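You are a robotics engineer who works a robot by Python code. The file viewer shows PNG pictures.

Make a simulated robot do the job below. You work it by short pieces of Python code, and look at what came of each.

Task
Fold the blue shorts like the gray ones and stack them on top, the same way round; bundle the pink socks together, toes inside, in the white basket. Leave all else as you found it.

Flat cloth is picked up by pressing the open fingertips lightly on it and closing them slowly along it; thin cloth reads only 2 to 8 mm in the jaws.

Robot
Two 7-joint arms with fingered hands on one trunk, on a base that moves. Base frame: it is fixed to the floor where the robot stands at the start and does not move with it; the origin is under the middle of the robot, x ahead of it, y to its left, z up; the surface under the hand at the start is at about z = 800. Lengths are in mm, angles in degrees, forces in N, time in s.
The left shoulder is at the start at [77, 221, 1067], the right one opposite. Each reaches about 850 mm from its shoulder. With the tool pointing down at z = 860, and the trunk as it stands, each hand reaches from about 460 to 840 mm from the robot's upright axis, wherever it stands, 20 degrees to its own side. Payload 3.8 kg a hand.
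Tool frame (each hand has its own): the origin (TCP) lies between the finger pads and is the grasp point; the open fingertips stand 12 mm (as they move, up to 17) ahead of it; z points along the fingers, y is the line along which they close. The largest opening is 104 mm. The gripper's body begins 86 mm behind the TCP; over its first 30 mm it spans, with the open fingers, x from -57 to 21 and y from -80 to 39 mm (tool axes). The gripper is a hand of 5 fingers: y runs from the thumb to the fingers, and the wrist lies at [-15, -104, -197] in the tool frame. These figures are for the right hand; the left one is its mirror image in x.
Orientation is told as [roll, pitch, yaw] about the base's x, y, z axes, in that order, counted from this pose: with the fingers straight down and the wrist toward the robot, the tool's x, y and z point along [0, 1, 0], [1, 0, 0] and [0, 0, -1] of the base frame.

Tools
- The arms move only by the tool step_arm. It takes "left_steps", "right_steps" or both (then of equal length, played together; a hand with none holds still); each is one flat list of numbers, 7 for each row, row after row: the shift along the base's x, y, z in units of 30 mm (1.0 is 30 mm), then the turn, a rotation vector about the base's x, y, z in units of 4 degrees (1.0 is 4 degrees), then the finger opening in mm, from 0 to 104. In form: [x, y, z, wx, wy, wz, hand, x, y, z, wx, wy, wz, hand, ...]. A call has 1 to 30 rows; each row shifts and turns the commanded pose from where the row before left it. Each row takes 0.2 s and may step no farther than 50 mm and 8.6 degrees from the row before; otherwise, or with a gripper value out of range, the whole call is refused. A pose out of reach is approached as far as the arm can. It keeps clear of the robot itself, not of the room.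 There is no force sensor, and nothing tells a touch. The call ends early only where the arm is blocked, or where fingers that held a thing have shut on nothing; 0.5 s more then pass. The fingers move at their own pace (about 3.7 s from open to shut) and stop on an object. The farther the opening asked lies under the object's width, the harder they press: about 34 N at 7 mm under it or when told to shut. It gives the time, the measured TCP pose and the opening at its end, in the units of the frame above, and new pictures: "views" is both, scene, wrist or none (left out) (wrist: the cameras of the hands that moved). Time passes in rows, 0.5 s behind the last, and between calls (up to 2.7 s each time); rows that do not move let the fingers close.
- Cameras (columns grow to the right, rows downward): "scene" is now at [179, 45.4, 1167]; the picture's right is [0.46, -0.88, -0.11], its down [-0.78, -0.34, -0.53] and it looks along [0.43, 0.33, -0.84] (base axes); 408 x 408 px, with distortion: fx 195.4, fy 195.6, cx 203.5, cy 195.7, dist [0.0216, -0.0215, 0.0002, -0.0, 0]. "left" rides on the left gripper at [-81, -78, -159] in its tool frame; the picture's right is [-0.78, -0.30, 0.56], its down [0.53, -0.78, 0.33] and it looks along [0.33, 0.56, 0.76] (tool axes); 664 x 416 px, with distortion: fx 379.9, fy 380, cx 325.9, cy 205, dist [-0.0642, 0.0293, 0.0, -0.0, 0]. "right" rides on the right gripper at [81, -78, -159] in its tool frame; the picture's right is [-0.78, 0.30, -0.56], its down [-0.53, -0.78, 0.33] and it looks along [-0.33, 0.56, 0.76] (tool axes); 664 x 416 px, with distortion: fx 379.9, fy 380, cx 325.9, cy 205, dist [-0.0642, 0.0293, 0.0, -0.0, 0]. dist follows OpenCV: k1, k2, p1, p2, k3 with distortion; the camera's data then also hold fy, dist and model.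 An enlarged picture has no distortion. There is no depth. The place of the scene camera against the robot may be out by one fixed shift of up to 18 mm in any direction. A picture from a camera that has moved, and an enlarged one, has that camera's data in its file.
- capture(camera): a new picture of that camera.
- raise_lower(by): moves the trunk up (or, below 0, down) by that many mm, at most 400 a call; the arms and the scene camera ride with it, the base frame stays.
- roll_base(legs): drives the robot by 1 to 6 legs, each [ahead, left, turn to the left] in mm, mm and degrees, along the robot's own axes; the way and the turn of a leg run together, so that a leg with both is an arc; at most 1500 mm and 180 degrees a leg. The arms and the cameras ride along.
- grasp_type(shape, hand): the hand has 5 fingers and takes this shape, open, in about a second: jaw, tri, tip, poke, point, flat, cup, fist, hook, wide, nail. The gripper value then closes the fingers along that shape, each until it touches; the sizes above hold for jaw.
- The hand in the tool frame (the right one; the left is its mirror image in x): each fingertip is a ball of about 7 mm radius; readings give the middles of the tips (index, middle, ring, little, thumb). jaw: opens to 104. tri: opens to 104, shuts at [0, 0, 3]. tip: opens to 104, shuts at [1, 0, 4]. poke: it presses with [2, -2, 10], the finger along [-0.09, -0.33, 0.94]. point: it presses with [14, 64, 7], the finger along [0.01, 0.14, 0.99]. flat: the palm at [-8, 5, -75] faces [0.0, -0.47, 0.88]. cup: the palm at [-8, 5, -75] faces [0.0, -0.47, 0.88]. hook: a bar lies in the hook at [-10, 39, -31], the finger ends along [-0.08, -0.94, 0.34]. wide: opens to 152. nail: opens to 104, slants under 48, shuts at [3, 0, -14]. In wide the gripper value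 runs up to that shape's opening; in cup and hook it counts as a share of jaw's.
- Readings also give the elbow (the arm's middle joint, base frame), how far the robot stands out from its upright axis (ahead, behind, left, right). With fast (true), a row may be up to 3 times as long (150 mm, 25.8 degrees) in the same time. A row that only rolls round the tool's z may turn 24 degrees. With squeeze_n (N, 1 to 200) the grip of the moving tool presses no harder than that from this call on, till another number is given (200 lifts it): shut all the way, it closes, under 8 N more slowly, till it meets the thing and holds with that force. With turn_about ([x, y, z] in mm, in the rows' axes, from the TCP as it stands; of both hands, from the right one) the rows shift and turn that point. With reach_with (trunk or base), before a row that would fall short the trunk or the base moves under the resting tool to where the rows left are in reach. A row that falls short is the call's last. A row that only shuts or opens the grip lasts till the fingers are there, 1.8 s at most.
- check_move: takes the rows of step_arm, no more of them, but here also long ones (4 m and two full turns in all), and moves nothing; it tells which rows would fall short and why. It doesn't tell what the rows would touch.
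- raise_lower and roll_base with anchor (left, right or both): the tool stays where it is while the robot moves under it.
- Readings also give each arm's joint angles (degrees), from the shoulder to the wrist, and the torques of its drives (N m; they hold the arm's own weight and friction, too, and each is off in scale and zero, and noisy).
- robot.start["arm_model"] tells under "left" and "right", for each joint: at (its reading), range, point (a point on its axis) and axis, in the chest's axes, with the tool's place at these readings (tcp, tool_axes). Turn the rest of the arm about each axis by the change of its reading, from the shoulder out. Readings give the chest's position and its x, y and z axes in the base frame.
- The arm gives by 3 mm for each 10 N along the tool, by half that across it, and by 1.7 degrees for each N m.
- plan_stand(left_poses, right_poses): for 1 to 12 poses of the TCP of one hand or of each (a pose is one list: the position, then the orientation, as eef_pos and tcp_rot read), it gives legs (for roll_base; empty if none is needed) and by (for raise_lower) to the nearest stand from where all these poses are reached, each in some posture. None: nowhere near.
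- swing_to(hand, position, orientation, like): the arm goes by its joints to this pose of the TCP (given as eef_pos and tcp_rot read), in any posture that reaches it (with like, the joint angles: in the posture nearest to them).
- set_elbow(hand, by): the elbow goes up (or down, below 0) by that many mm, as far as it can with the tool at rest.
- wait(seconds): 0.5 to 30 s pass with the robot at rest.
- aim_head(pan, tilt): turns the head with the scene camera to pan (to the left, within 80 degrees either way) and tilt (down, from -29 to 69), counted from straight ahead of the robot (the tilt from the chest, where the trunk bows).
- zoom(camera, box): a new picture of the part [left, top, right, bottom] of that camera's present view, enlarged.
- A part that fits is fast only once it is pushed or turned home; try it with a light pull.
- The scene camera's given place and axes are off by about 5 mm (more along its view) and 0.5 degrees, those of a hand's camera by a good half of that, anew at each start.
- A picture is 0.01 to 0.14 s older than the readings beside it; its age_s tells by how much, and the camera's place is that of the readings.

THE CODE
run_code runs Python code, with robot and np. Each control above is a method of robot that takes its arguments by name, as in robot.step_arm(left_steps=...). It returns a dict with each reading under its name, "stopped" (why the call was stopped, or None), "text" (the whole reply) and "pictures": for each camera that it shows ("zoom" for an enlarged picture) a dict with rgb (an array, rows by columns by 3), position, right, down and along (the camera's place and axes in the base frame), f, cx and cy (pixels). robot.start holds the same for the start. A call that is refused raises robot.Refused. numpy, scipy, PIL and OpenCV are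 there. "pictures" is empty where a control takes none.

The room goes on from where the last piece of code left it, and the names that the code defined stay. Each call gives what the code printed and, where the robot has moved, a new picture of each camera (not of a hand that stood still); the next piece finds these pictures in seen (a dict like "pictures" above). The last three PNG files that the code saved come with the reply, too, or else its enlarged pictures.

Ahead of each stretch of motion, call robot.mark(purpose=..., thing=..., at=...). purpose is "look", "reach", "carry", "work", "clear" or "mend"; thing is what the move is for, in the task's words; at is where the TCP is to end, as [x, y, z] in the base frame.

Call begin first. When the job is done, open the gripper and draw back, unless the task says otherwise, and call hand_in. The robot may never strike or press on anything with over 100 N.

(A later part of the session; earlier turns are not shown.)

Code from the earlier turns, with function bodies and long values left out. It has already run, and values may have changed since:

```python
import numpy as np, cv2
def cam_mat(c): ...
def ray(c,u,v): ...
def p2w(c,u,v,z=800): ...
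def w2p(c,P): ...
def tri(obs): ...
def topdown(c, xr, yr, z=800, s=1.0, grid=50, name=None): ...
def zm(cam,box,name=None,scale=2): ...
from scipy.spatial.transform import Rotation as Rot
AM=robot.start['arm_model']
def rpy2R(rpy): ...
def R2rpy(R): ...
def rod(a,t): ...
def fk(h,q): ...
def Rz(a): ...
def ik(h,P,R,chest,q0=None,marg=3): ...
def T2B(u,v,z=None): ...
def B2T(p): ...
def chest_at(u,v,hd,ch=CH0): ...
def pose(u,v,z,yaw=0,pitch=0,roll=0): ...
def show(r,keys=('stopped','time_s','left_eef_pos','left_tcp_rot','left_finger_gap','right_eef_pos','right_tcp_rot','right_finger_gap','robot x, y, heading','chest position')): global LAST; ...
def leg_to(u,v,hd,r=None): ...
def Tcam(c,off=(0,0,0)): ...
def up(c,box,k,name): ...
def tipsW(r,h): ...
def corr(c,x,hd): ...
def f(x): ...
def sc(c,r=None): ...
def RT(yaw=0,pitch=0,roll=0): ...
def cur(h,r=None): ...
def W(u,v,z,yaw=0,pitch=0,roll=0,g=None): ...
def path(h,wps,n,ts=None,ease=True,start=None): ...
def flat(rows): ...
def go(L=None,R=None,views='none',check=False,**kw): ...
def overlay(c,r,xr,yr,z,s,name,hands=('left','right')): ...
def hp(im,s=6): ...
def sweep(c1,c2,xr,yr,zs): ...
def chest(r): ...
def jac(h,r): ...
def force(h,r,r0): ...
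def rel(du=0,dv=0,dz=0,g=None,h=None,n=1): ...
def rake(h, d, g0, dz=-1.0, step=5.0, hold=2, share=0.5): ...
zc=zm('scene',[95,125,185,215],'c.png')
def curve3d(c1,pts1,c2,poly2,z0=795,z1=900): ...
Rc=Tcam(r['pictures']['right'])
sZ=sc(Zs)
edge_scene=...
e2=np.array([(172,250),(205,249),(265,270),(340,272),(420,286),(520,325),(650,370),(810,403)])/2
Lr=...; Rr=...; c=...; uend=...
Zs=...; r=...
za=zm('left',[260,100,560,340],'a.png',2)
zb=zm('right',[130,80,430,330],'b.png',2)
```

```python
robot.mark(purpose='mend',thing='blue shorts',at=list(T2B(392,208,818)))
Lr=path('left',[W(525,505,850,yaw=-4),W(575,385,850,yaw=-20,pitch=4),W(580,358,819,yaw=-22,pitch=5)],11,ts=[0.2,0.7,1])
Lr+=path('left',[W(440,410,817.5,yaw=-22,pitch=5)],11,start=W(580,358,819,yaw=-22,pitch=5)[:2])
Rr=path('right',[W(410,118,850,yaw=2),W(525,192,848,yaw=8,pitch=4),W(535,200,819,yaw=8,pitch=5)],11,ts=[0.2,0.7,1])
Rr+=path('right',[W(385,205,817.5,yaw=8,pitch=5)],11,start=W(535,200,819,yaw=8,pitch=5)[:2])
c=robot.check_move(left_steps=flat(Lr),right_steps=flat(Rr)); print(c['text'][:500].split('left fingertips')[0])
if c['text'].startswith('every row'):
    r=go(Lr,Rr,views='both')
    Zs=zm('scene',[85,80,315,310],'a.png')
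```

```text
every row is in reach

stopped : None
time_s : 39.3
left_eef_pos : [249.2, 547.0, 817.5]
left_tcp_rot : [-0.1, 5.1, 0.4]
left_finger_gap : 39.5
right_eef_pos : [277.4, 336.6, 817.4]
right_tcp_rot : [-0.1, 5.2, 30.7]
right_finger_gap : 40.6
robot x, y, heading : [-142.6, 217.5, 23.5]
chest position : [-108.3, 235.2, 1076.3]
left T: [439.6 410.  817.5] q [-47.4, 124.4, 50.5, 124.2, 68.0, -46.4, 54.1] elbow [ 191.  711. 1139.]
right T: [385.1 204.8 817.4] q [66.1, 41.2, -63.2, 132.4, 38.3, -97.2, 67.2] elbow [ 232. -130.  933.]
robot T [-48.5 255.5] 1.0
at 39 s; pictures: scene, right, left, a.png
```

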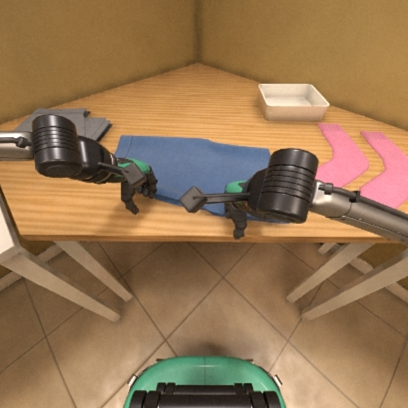

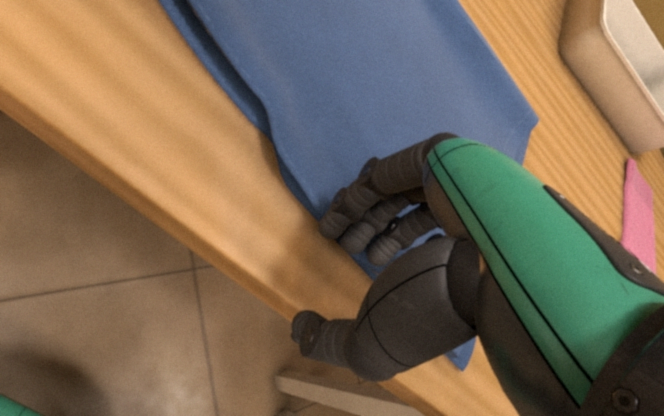

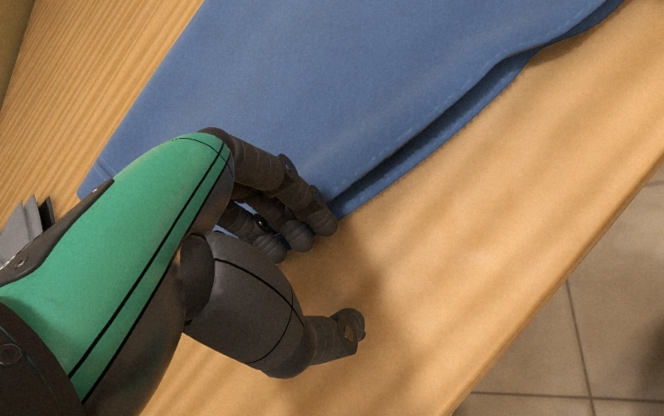

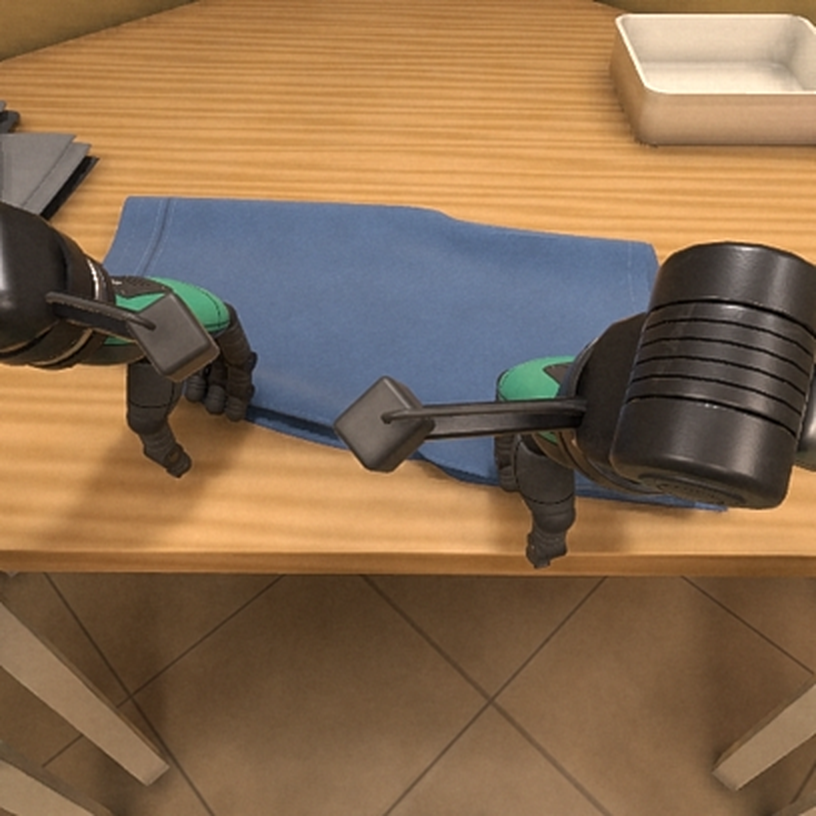

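```python
Zf=zm('scene',[0,200,208,408],'a.png'); Zg=zm('scene',[200,200,408,408],'b.png')
print(r['stands out'], sc(Zf)['position'])
topdown(sc(r['pictures']['scene']),(-100,900),(-700,1200),z=0,s=0.55,grid=100,name='c.png');
```

```text
[570.0, 340.0, 530.0, 460.0] [ 160.96577349  264.80033192 1178.08122651]
at 39 s; pictures: a.png, b.png, c.png
```

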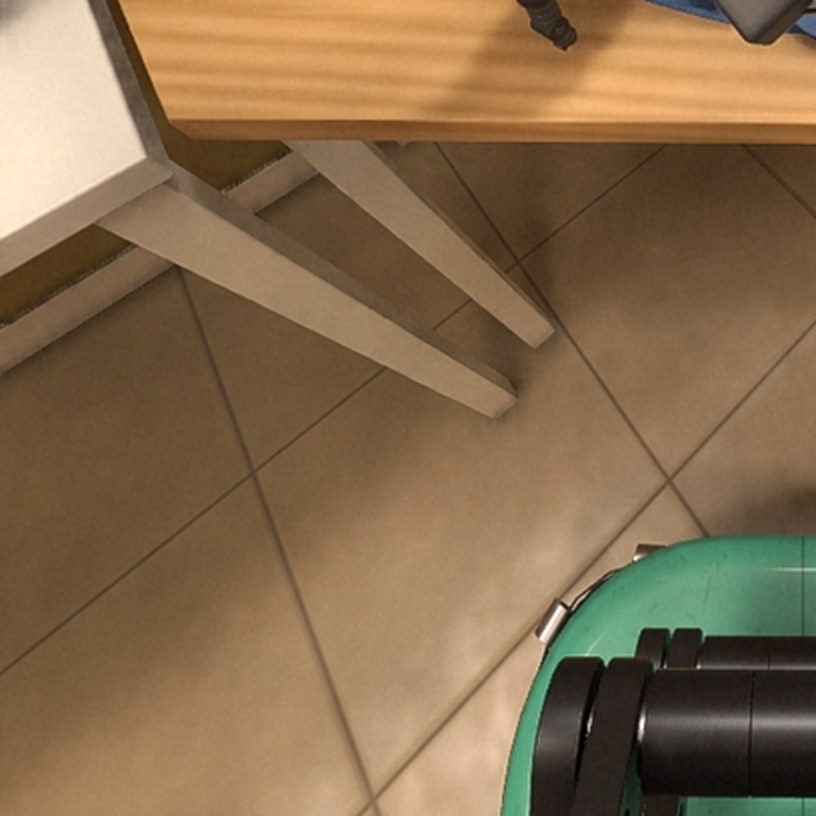

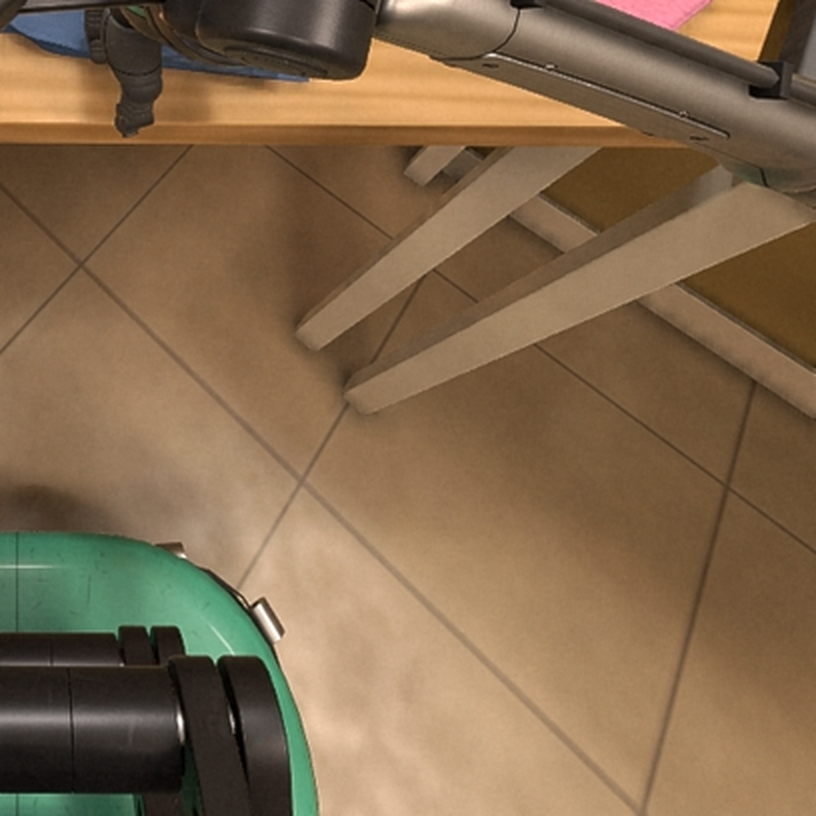

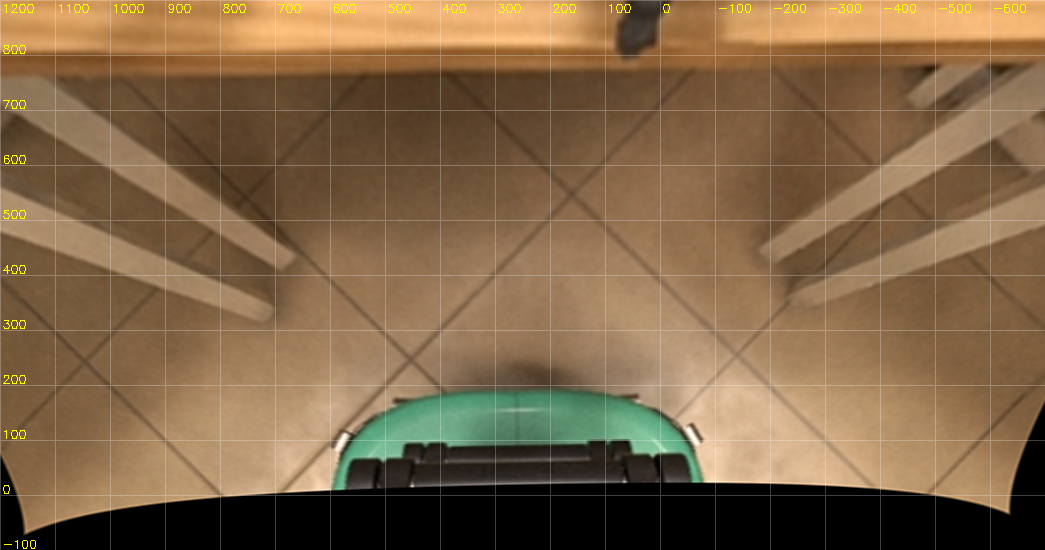

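```python
def rodb(a,t):
    K=np.array([[0,-a[2],a[1]],[a[2],0,-a[0]],[-a[1],a[0],0]])
    return np.eye(3)+np.sin(t)[:,None,None]*K+(1-np.cos(t))[:,None,None]*(K@K)
def fkb(h,q):
    m=AM[h]; N=len(q); R=np.tile(np.eye(3),(N,1,1)); t=np.zeros((N,3)); pts=[]; axs=[]
    for i in range(7):
        a=np.array(m['axis'][i]); a=a/np.linalg.norm(a); p=np.array(m['point'][i])
        pts.append(R@p+t); axs.append(R@a)
        Ri=rodb(a,np.radians(q[:,i]-m['at'][i])); ti=p-Ri@p
        t=np.einsum('nij,nj->ni',R,ti)+t; R=R@Ri
    return R@np.array(m['tcp'])+t, R@np.array(m['tool_axes']).T, np.stack(pts,1), np.stack(axs,1)
def ikb(h,Pc,Rc,q,marg=6,it=45):
    rg=np.array(AM[h]['range']); lo=rg[:,0]+marg; hi=rg[:,1]-marg
    q=np.clip(q.astype(float),lo,hi)
    for k in range(it):
        p,R,pts,axs=fkb(h,q)
        e=np.concatenate([Pc-p,200*Rot.from_matrix(Rc@R.transpose(0,2,1)).as_rotvec()],1)
        J=np.concatenate([np.cross(axs,p[:,None]-pts),200*axs],2).transpose(0,2,1)
        for rep in range(2):
            dq=np.einsum('nji,nj->ni',J,np.linalg.solve(J@J.transpose(0,2,1)+200*np.eye(6),e[...,None])[...,0])
            blk=((q>=hi-1e-6)&(dq>0))|((q<=lo+1e-6)&(dq<0))
            J=J*(~blk)[:,None,:]
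        dq=np.degrees(dq)*(~blk); m=np.abs(dq).max(1,keepdims=True); dq*=np.minimum(1,20/np.maximum(m,1e-9))
        q=np.clip(q+dq,lo,hi)
    p,R,pts,axs=fkb(h,q)
    err=np.linalg.norm(Pc-p,axis=1)+200*Rot.from_matrix(Rc@R.transpose(0,2,1)).magnitude()
    return q,err,pts
SEEDS={'right':[[66,41,-63,120,38,-90,67],[20,60,-60,100,0,-60,0],[-40,120,-45,110,-60,-50,-60]],'left':[[-47,124,50,110,68,-46,54],[66,41,63,120,-38,-90,-67],[20,60,60,100,0,-60,0]]}
def reach(h,stands,poses,marg=6):
    # stands: (u,v,hd,dz); poses: list of W; -> err [stand,pose]
    Pc=[];Rc=[]
    for u,v,hd,dz in stands:
        cp,cR=chest_at(u,v,hd); cp=cp+np.array([0,0,dz])
        for w in poses: Pc.append(cR.T@(w[0]-cp)); Rc.append(cR.T@w[1])
    Pc=np.array(Pc);Rc=np.array(Rc); best=np.full(len(Pc),1e9)
    for s in SEEDS[h]:
        todo=np.where(best>1.5)[0]
        if len(todo)==0: break
        q,e,_=ikb(h,Pc[todo],Rc[todo],np.tile(s,(len(todo),1)),marg)
        best[todo]=np.minimum(best[todo],e)
    return best.reshape(len(stands),len(poses))
import itertools,time
t0=time.time()
stands=[s for s in itertools.product((0,50,100,150),(200,280,360,440),(-30,-20,-10,0),(0,100))]
Lf=[W(708,533,811,-90),W(706,280,1050,-90),W(700,35,830,-90),W(700,-25,818,-90)]
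Rf=[W(562,533,811,90),W(560,280,1050,90),W(556,35,830,90,-20),W(556,-25,818,90)]
Lp=[W(695,265,811,-90)]
Rp=[W(475,262,811,y) for y in (0,-30,-45,-60,-75)]
eL=reach('left',stands,Lf+Lp); eR=reach('right',stands,Rf+Rp)
for s,a,b in zip(stands,eL,eR):
    if a.max()<12 and b[:4].max()<12: print(s,a.round(),b.round())
print(time.time()-t0)
```

```text
(150, 280, -10, 100) [0. 0. 0. 7. 0.] [ 9.  0.  0.  0.  0.  0.  0.  4. 39.]
(150, 360, -20, 0) [0. 0. 0. 4. 0.] [ 0.  0.  0.  0. 19.  0.  0.  0. 10.]
0.8344831466674805
at 39 s; pictures: none, as the robot has not moved
```

```python
stands=[s for s in itertools.product((130,160,190),(280,310,340,370),(-30,-25,-20,-15,-10),(0,50,100))]
Lf=[W(708,533,811,-90),W(706,280,1050,-90),W(700,35,830,-90),W(700,-25,818,-90)]
Rf=[W(562,533,811,90),W(560,280,1050,90),W(556,35,830,90,-20),W(556,-25,818,90)]
Lp=[W(695,265,811,-90)]
Rp=[W(475,262,811,y) for y in (-45,-60,-75)]
eL=reach('left',stands,Lf+Lp,marg=8); eR=reach('right',stands,Rf+Rp,marg=8)
for s,a,b in zip(stands,eL,eR):
    if a.max()<3 and b[:6].max()<3: print(s,a.round(),b.round())
def base_clear(u,v,hd):
    out=[]
    for lu,lv in((435,690),(340,730),(440,-205),(355,-255)):
        d=Rz(-hd)@np.array([lu-u,lv-v,0]); dx=max(d[0]-240,-340-d[0],0); dy=max(abs(d[1])-320,0); out.append(round(np.hypot(dx,dy)-30))
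    return out
for s in((160,340,-20),(160,360,-20),(180,340,-20),(60,560,12),(40,560,5)): print(s,base_clear(*s))
```

```text
(190, 370, -20, 50) [0. 0. 0. 0. 0.] [ 0.  0.  0.  0.  0.  0. 27.]
(160, 340, -20) [73, 78, 201, 196]
(160, 360, -20) [54, 59, 215, 215]
(180, 340, -20) [66, 71, 187, 190]
(60, 560, 12) [124, 39, 477, 509]
(40, 560, 5) [135, 44, 456, 489]
at 39 s; pictures: none, as the robot has not moved
```

```python
robot.mark(purpose='reach',thing='blue shorts',at=list(T2B(562,533,812)))
Lr=path('left',[W(436,412,845,yaw=-25,pitch=3),W(450,470,905,yaw=-45,g=36)],8,ts=[0.3,1])
Rr=path('right',[W(384,205,845,yaw=14,pitch=3),W(390,215,905,yaw=52,g=36)],8,ts=[0.3,1])
c=robot.check_move(left_steps=flat(Lr),right_steps=flat(Rr)); print(c['text'][:500].split('left fingertips')[0])
if c['text'].startswith('every row'):
    r=go(Lr,Rr)
    Zs=zm('scene',[85,80,315,310],'a.png')
    topdown(sc(Zs),(350,800),(0,620),z=806,s=1.8,grid=50,name='c.png');
```

```text
Traceback (most recent call last):
  File "code34", line 4, in <module>
    Rr=path('right',[W(384,205,845,yaw=14,pitch=3),W(390,215,905,yaw=52,g=36)],8,ts=[0.3,1])
  File "code13", line 25, in path
    assert np.linalg.norm(dp)<49.5 and np.linalg.norm(dw)<8.5,(h,i,np.linalg.norm(dp),np.linalg.norm(dw))
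           ^^^^^^^^^^^^^^^^^^^^^^^^^^^^^^^^^^^^^^^^^^^^^^^^^^
AssertionError: ('right', 3, np.float64(13.997018387152774), np.float64(8.612149532467402))
at 39 s; pictures: none, as the robot has not moved
```

```python
def chk(L=None,R=None):
    a={}
    if L is not None: a['left_steps']=flat(L)
    if R is not None: a['right_steps']=flat(R)
    t=robot.check_move(**a)['text']; ok=t.startswith('every row')
    print(t.split('left fingertips')[0].split('right fingertips')[0][:700]); return ok
Lr=path('left',[W(436,412,845,yaw=-25,pitch=3),W(450,470,905,yaw=-45,g=36)],9,ts=[0.3,1])
Rr=path('right',[W(384,205,845,yaw=14,pitch=3),W(390,215,905,yaw=50,g=36)],9,ts=[0.3,1])
if chk(Lr,Rr):
    r=go(Lr,Rr)
    Zs=zm('scene',[85,80,315,310],'a.png')
    topdown(sc(Zs),(350,800),(0,620),z=806,s=1.8,grid=50,name='c.png');
```

```text
every row is in reach

stopped : None
time_s : 41.6
left_eef_pos : [236.5, 607.7, 905.2]
left_tcp_rot : [0.3, 0.0, -22.3]
left_finger_gap : 37.1
right_eef_pos : [278.8, 348.3, 905.7]
right_tcp_rot : [0.0, 0.1, 72.8]
right_finger_gap : 37.1
robot x, y, heading : [-142.6, 217.5, 23.5]
chest position : [-108.1, 235.1, 1076.7]
left T: [451.1 470.9 905.2] q [-38.2, 108.9, 53.9, 118.1, 102.7, -48.1, -4.2] elbow [ 122.  750. 1126.]
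right T: [390.9 215.1 905.7] q [72.8, 47.4, -51.4, 130.0, 68.2, -80.1, 22.9] elbow [ 230. -158.  973.]
robot T [-48.5 255.5] 1.0
at 42 s; pictures: scene, right, left, a.png, c.png
```

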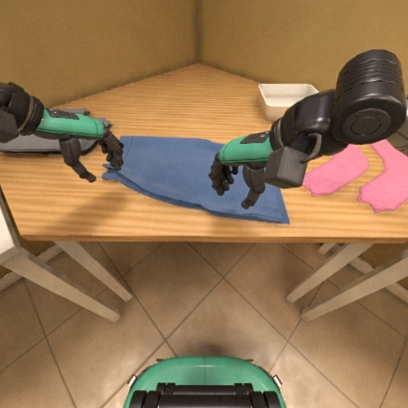

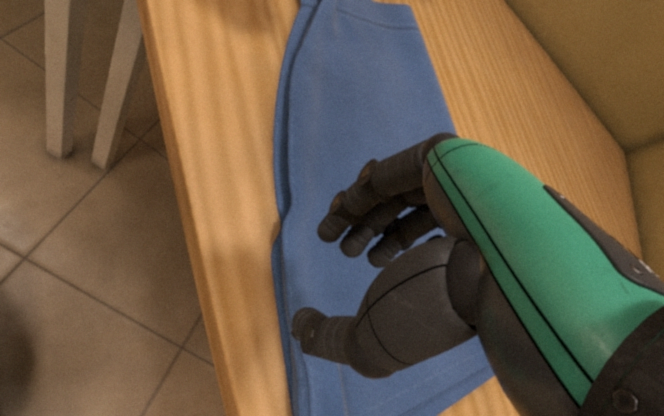

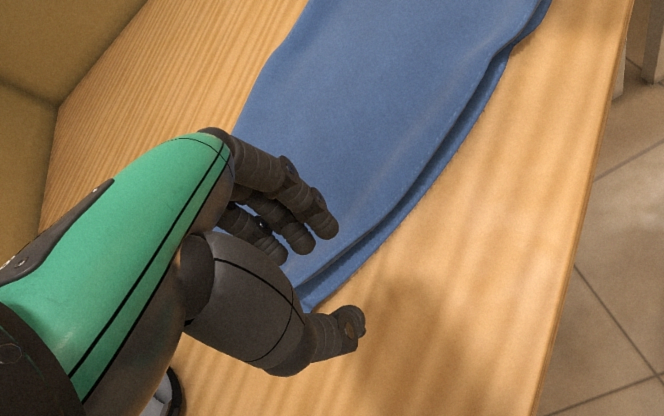

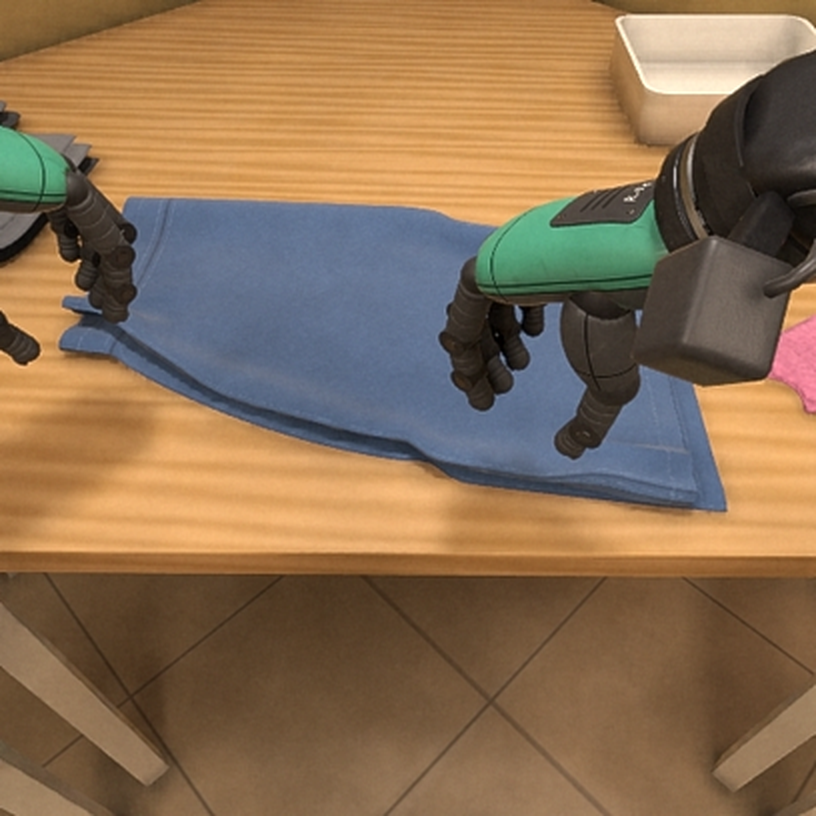

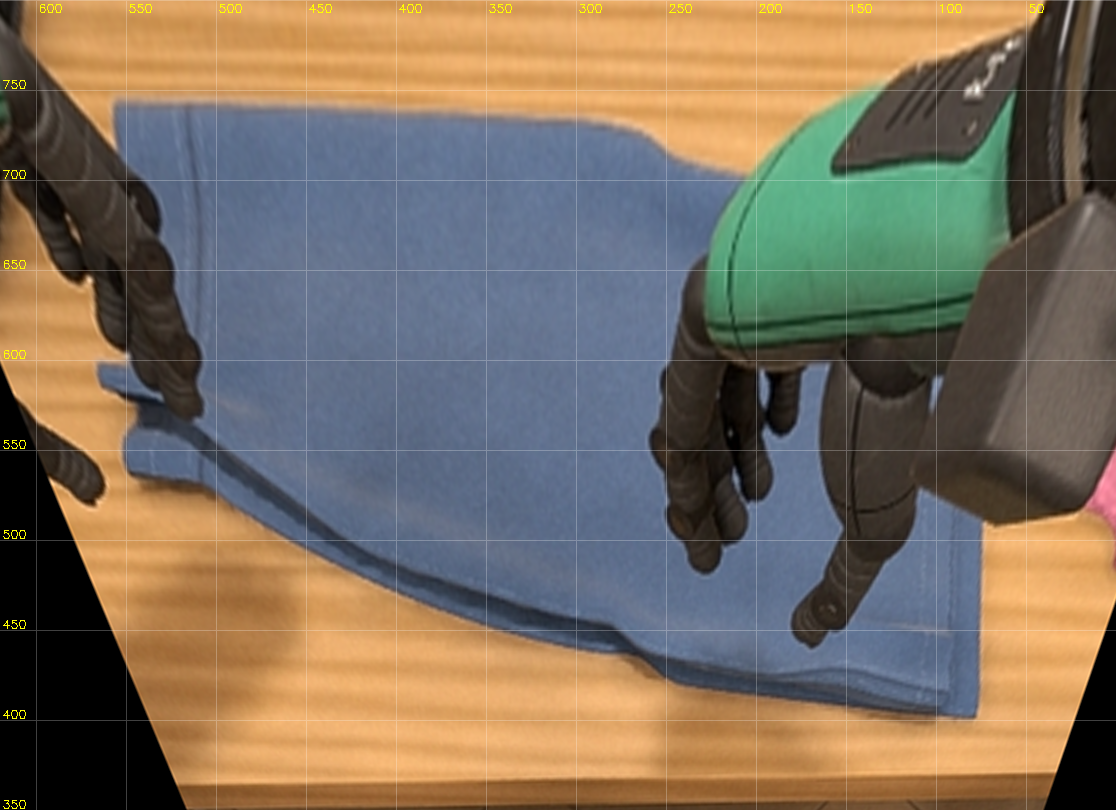

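```python
leg=leg_to(178,345,-20); print(leg)
robot.aim_head(pan=24,tilt=42)
r=robot.roll_base(legs=[leg]); show(r); print(r['text'][-120:])
Zs=zm('scene',[20,110,200,290],'a.png')
topdown(sc(r['pictures']['scene']),(350,800),(0,660),z=806,s=1.6,grid=50,name='c.png');
```

```text
[209.80812803769484, 126.34953224668432, -21.0]
stopped : None
time_s : 45.5
left_eef_pos : [522.8, 616.7, 904.4]
left_tcp_rot : [0.3, 0.0, -43.1]
left_finger_gap : 37.1
right_eef_pos : [469.6, 359.9, 904.8]
right_tcp_rot : [0.1, 0.2, 51.9]
right_finger_gap : 37.1
robot x, y, heading : [30.9, 383.2, 2.8]
chest position : [68.6, 390.8, 1076.3]
left T: [719.  369.7 904.4] q [-38.2, 109.0, 53.9, 118.1, 102.5, -48.0, -4.0] elbow [ 511.  747. 1126.]
right T: [571.6 152.8 904.8] q [72.8, 47.4, -51.4, 130.1, 68.1, -80.1, 23.2] elbow [ 289. -139.  973.]
robot T [175.2 342.2] -19.7
hest axes: [[0.9703, 0.0467, -0.2373], [-0.0481, 0.9988, -0.0002], [0.237, 0.0116, 0.9714]]
head pan, tilt: [23.9, 42.0]
at 46 s; pictures: scene, right, left, a.png, c.png
```

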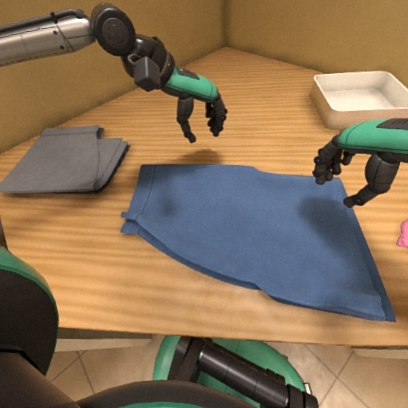

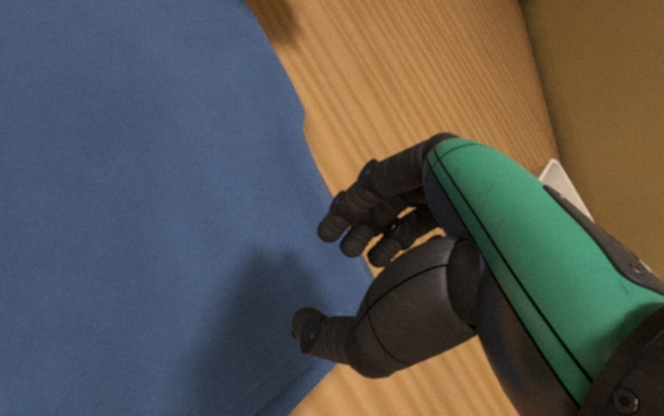

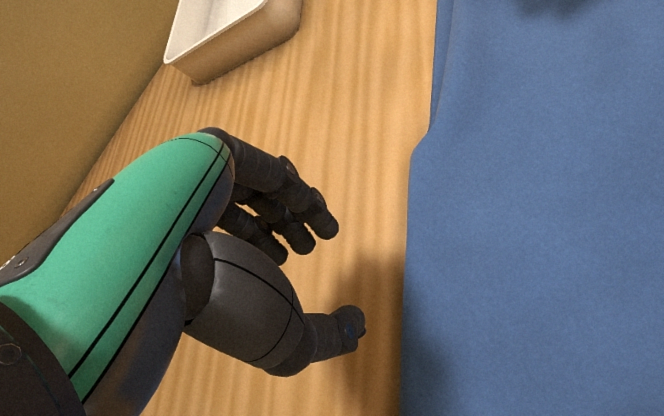

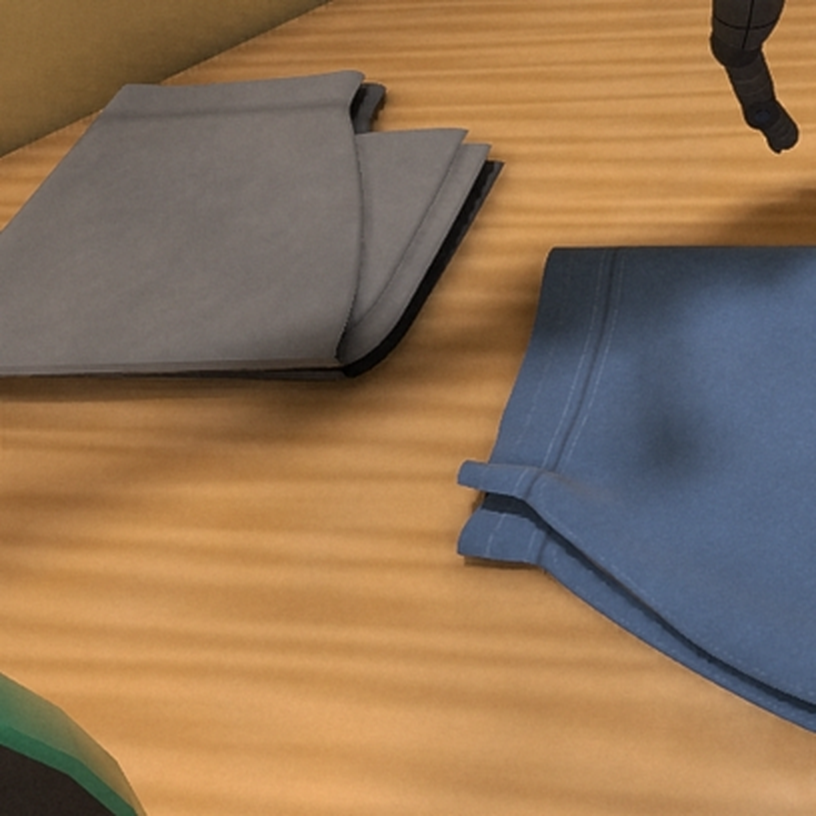

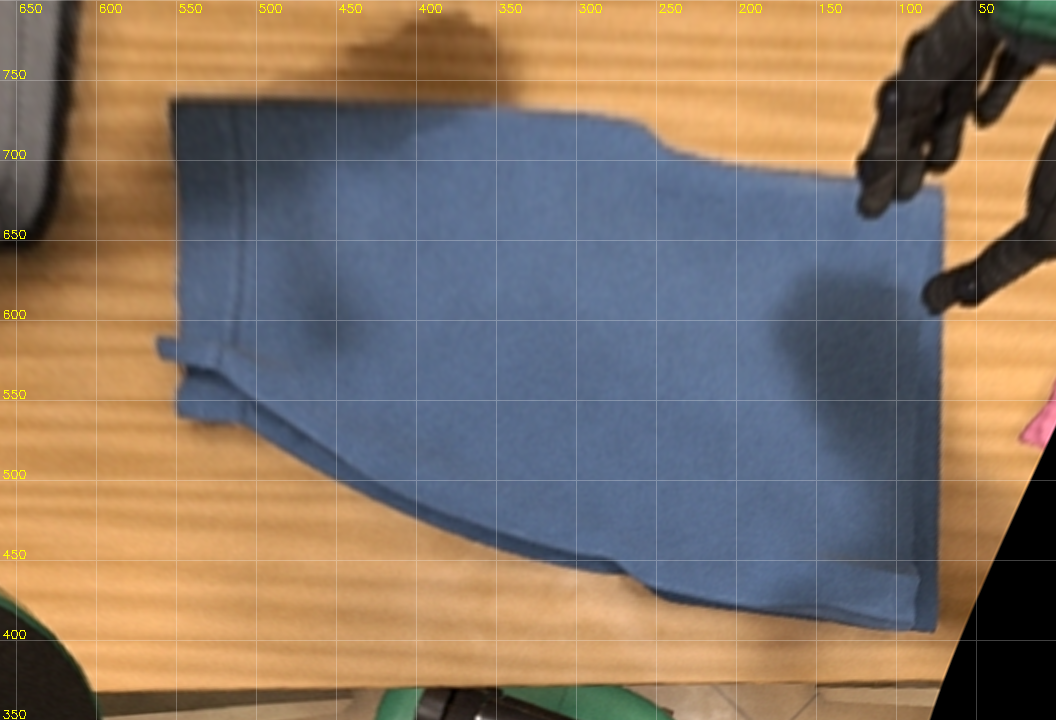

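```python
Lr=path('left',[W(712,500,885,yaw=-85,pitch=-3),W(708,527,845,yaw=-90,pitch=-5,g=42)],15,ts=[0.7,1])
Rr=path('right',[W(574,440,895,yaw=72),W(580,527,850,yaw=88,pitch=2,g=42)],15,ts=[0.7,1])
sL=W(708,527,845,yaw=-90,pitch=-5)[:2]; sR=W(580,527,850,yaw=88,pitch=2)[:2]
L2=path('left',[W(708,527,811,-90,-5)],1,start=sL)+path('left',[W(706,400,950,-90),W(704,280,1020,-90),W(700,150,940,-90),W(698,45,835,-90)],14,start=W(708,527,811,-90,-5)[:2],ease=False) if False else None
def longrows(start,wps,g):
    rows=[];p,R=start
    for w in wps:
        rows.append(list((w[0]-p)/30)+list(np.degrees(Rot.from_matrix(w[1]@R.T).as_rotvec())/4)+[g]); p,R=w[0],w[1]
    return rows
L2=longrows(sL,[W(708,527,811,-90,-5),W(706,420,940,-90),W(704,280,1020,-90),W(700,150,940,-90),W(698,45,835,-90),W(698,-25,822,-90)],42)
R2=longrows(sR,[W(580,527,811,88,2),W(578,420,940,88),W(576,280,1020,88),W(572,150,940,88,-10),W(570,45,835,88,-15),W(570,-25,822,88)],42)
chk(Lr+L2,Rr+R2)
```

```text
every row is in reach
at 46 s; pictures: scene
```

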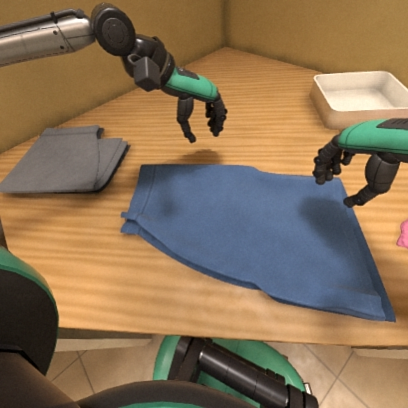

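```python
r=go(Lr,Rr,views='both'); ra=r
S4=r['pictures']
overlay(Tcam(S4['left']),r,(500,800),(380,680),805,3,'a.png')
overlay(Tcam(S4['right']),r,(500,800),(380,680),805,3,'b.png')
zm('right',[200,120,500,400],'c.png',1);
```

```text
stopped : None
time_s : 49.0
left_eef_pos : [451.2, 758.1, 845.4]
left_tcp_rot : [-0.1, -4.8, -67.5]
left_finger_gap : 40.9
right_eef_pos : [333.2, 708.6, 850.0]
right_tcp_rot : [0.0, 1.9, 110.4]
right_finger_gap : 41.6
robot x, y, heading : [30.7, 383.1, 2.8]
chest position : [67.4, 391.0, 1076.8]
left T: [707.  527.7 845.4] q [-38.5, 85.3, 48.6, 106.9, 123.7, -66.5, -65.8] elbow [ 432.  802. 1051.]
right T: [579.  527.2 850. ] q [95.2, -16.0, -85.8, 77.0, 90.7, -60.7, -17.6] elbow [ 464.  125. 1030.]
robot T [175.  342.2] -19.7
at 49 s; pictures: scene, right, left, a.png, b.png, c.png
```

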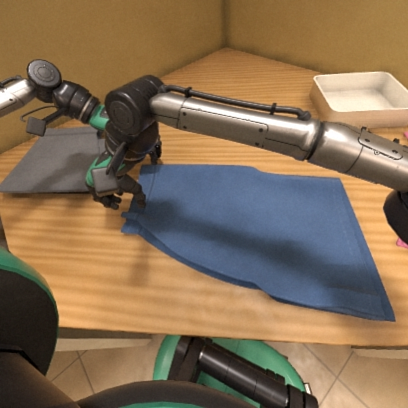

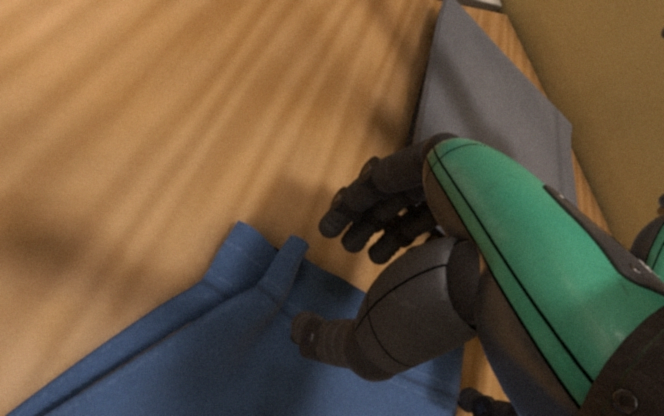

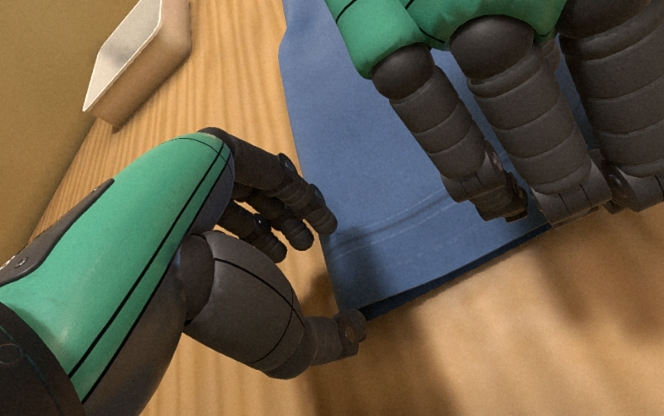

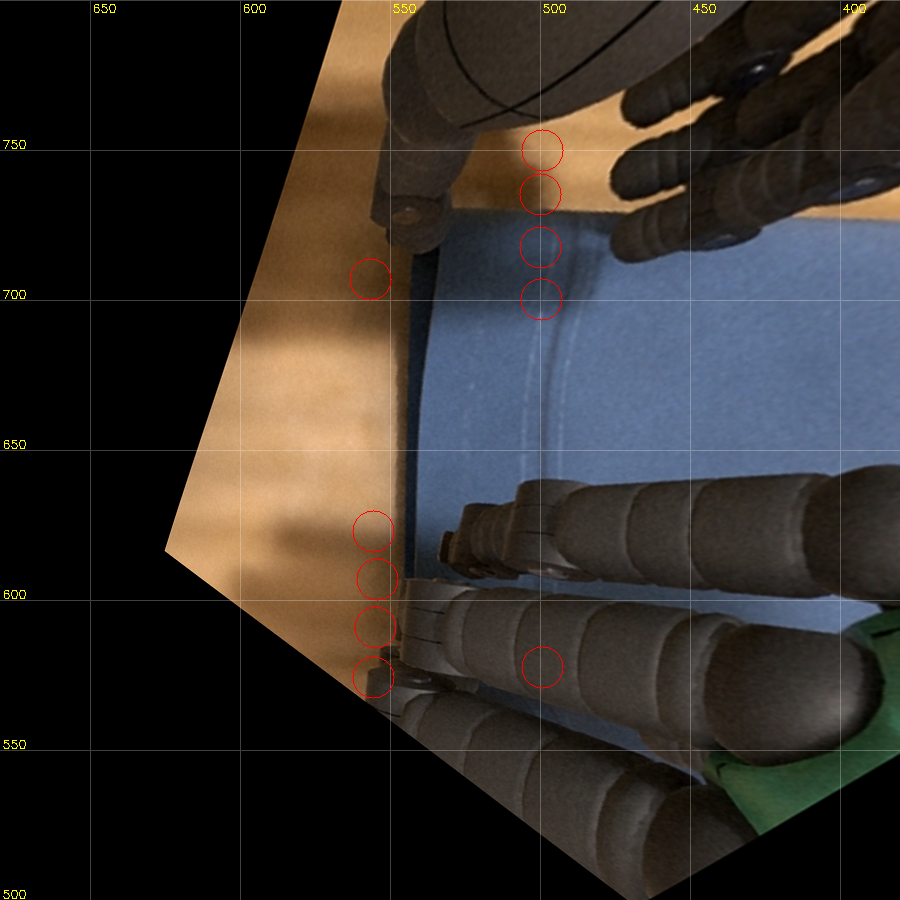

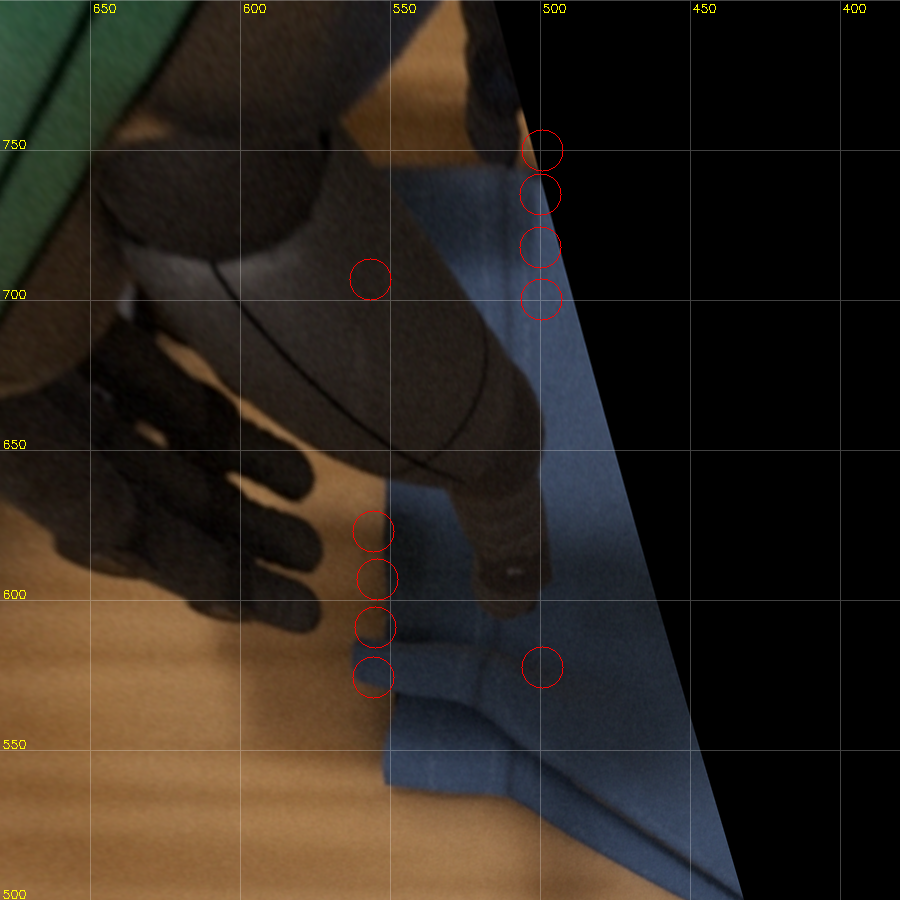

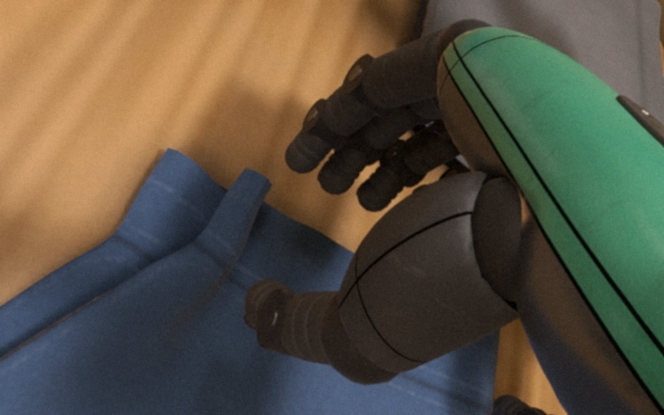

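```python
rb=go(path('left',[W(702,519,822,-90,-5),W(702,519,808.5,-90,-5)],6,ts=[0.6,1]),path('right',[W(580,522,824,88,2),W(580,522,808.5,88,2)],6,ts=[0.6,1]))
for h in('left','right'): print(h,force(h,rb,ra),np.array([B2T(p) for p in tipsW(rb,h)]).round(1))
zm('left',[230,170,430,400],'a.png',1);zm('right',[220,170,420,400],'b.png',1);
```

```text
stopped : None
time_s : 50.8
left_eef_pos : [450.5, 747.3, 812.8]
left_tcp_rot : [0.3, -5.0, -67.5]
left_finger_gap : 42.3
right_eef_pos : [335.7, 704.6, 811.6]
right_tcp_rot : [-0.2, 1.6, 110.4]
right_finger_gap : 42.3
robot x, y, heading : [30.7, 383.1, 2.8]
chest position : [66.4, 389.9, 1076.9]
left T: [702.2 518.  812.8] q [-40.3, 86.4, 44.1, 107.6, 123.9, -60.4, -68.5] elbow [ 434.  801. 1052.]
right T: [579.8 522.5 811.6] q [91.0, -14.9, -88.7, 76.8, 88.0, -57.7, -19.3] elbow [ 460.  121. 1009.]
robot T [175.  342.2] -19.7
left [ 1.7 -1.6  5.9] [[695.5 489.9 810.9]
 [713.3 489.8 812.4]
 [730.4 490.3 815. ]
 [744.9 489.6 827.6]
 [702.1 546.8 808. ]]
right [1.8 0.4 4.5] [[574.6 549.9 807.2]
 [591.7 550.1 808.2]
 [607.5 549.7 810.4]
 [623.4 550.6 822.4]
 [578.3 493.5 809.1]]
at 51 s; pictures: scene, right, left, a.png, b.png
```

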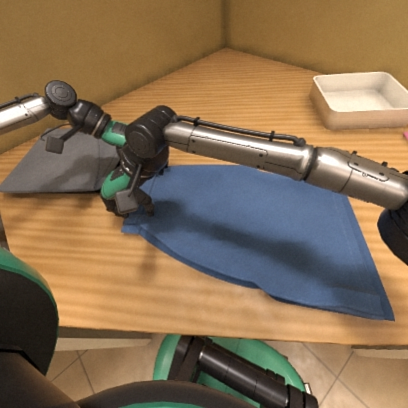

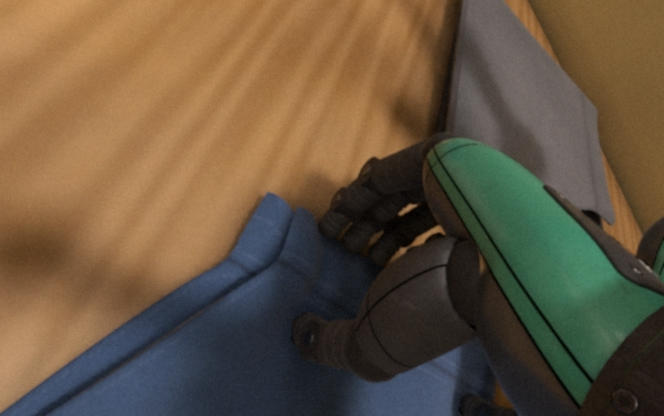

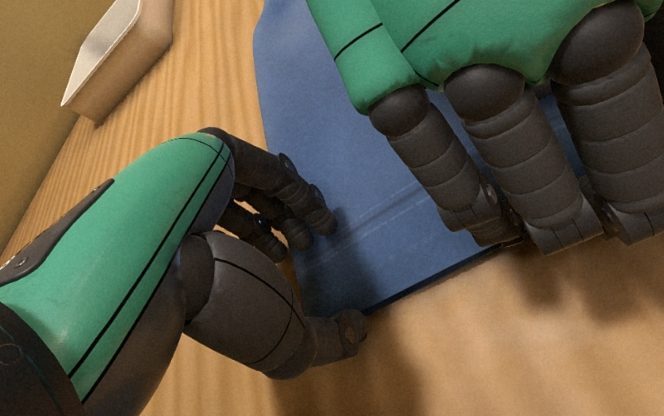

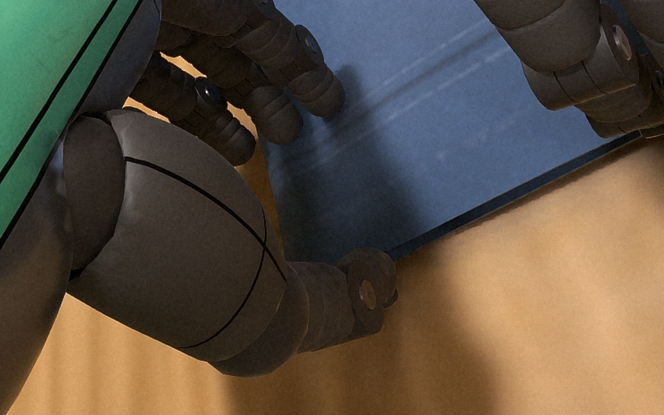

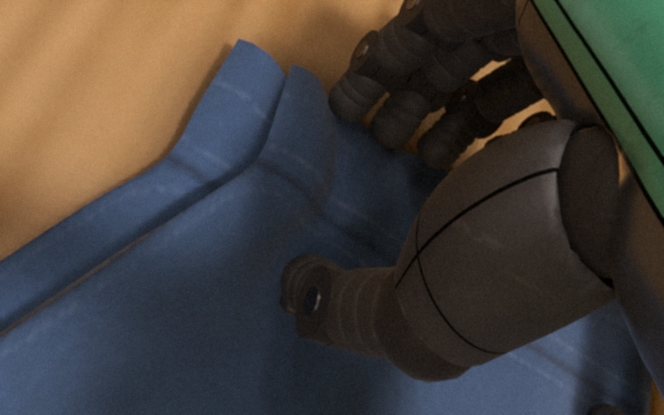

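```python
rd=go(rake('left',(0,-1),42,dz=-1,share=0.45,hold=4),rake('right',(0,-1),42,dz=-1,share=0.62,hold=4))
for h in('left','right'): print(h,force(h,rd,ra),rd[h+'_fingertips'])
zm('left',[230,170,480,400],'a.png',2);zm('right',[200,150,450,380],'b.png',2);
```

```text
stopped : None
time_s : 53.8
left_eef_pos : [456.7, 730.9, 813.4]
left_tcp_rot : [0.3, -5.6, -67.5]
left_finger_gap : 6.6
right_eef_pos : [344.7, 684.1, 813.4]
right_tcp_rot : [-0.2, 1.4, 110.3]
right_finger_gap : 7.3
robot x, y, heading : [30.8, 383.1, 2.8]
chest position : [66.2, 390.2, 1076.8]
left T: [701.6 500.5 813.4] q [-40.2, 88.6, 43.1, 108.6, 125.0, -57.5, -67.4] elbow [ 443.  797. 1058.]
right T: [580.3 500.1 813.4] q [90.9, -10.4, -88.1, 81.3, 88.0, -58.1, -19.4] elbow [ 460.   97. 1007.]
robot T [175.1 342.2] -19.7
left [ 0.8 -2.1  7.9] [[-5.4, 14.1, 5.1], [10.0, 11.1, 3.9], [27.8, 6.3, -0.3], [43.1, 7.6, -12.6], [-5.5, 0.8, -2.1]]
right [2.9 1.7 9.3] [[7.8, 12.9, 3.8], [-11.9, 14.7, 5.3], [-28.3, 9.5, 1.0], [-43.4, 8.0, -12.4], [0.3, -2.5, -1.3]]
at 54 s; pictures: scene, right, left, a.png, b.png
```

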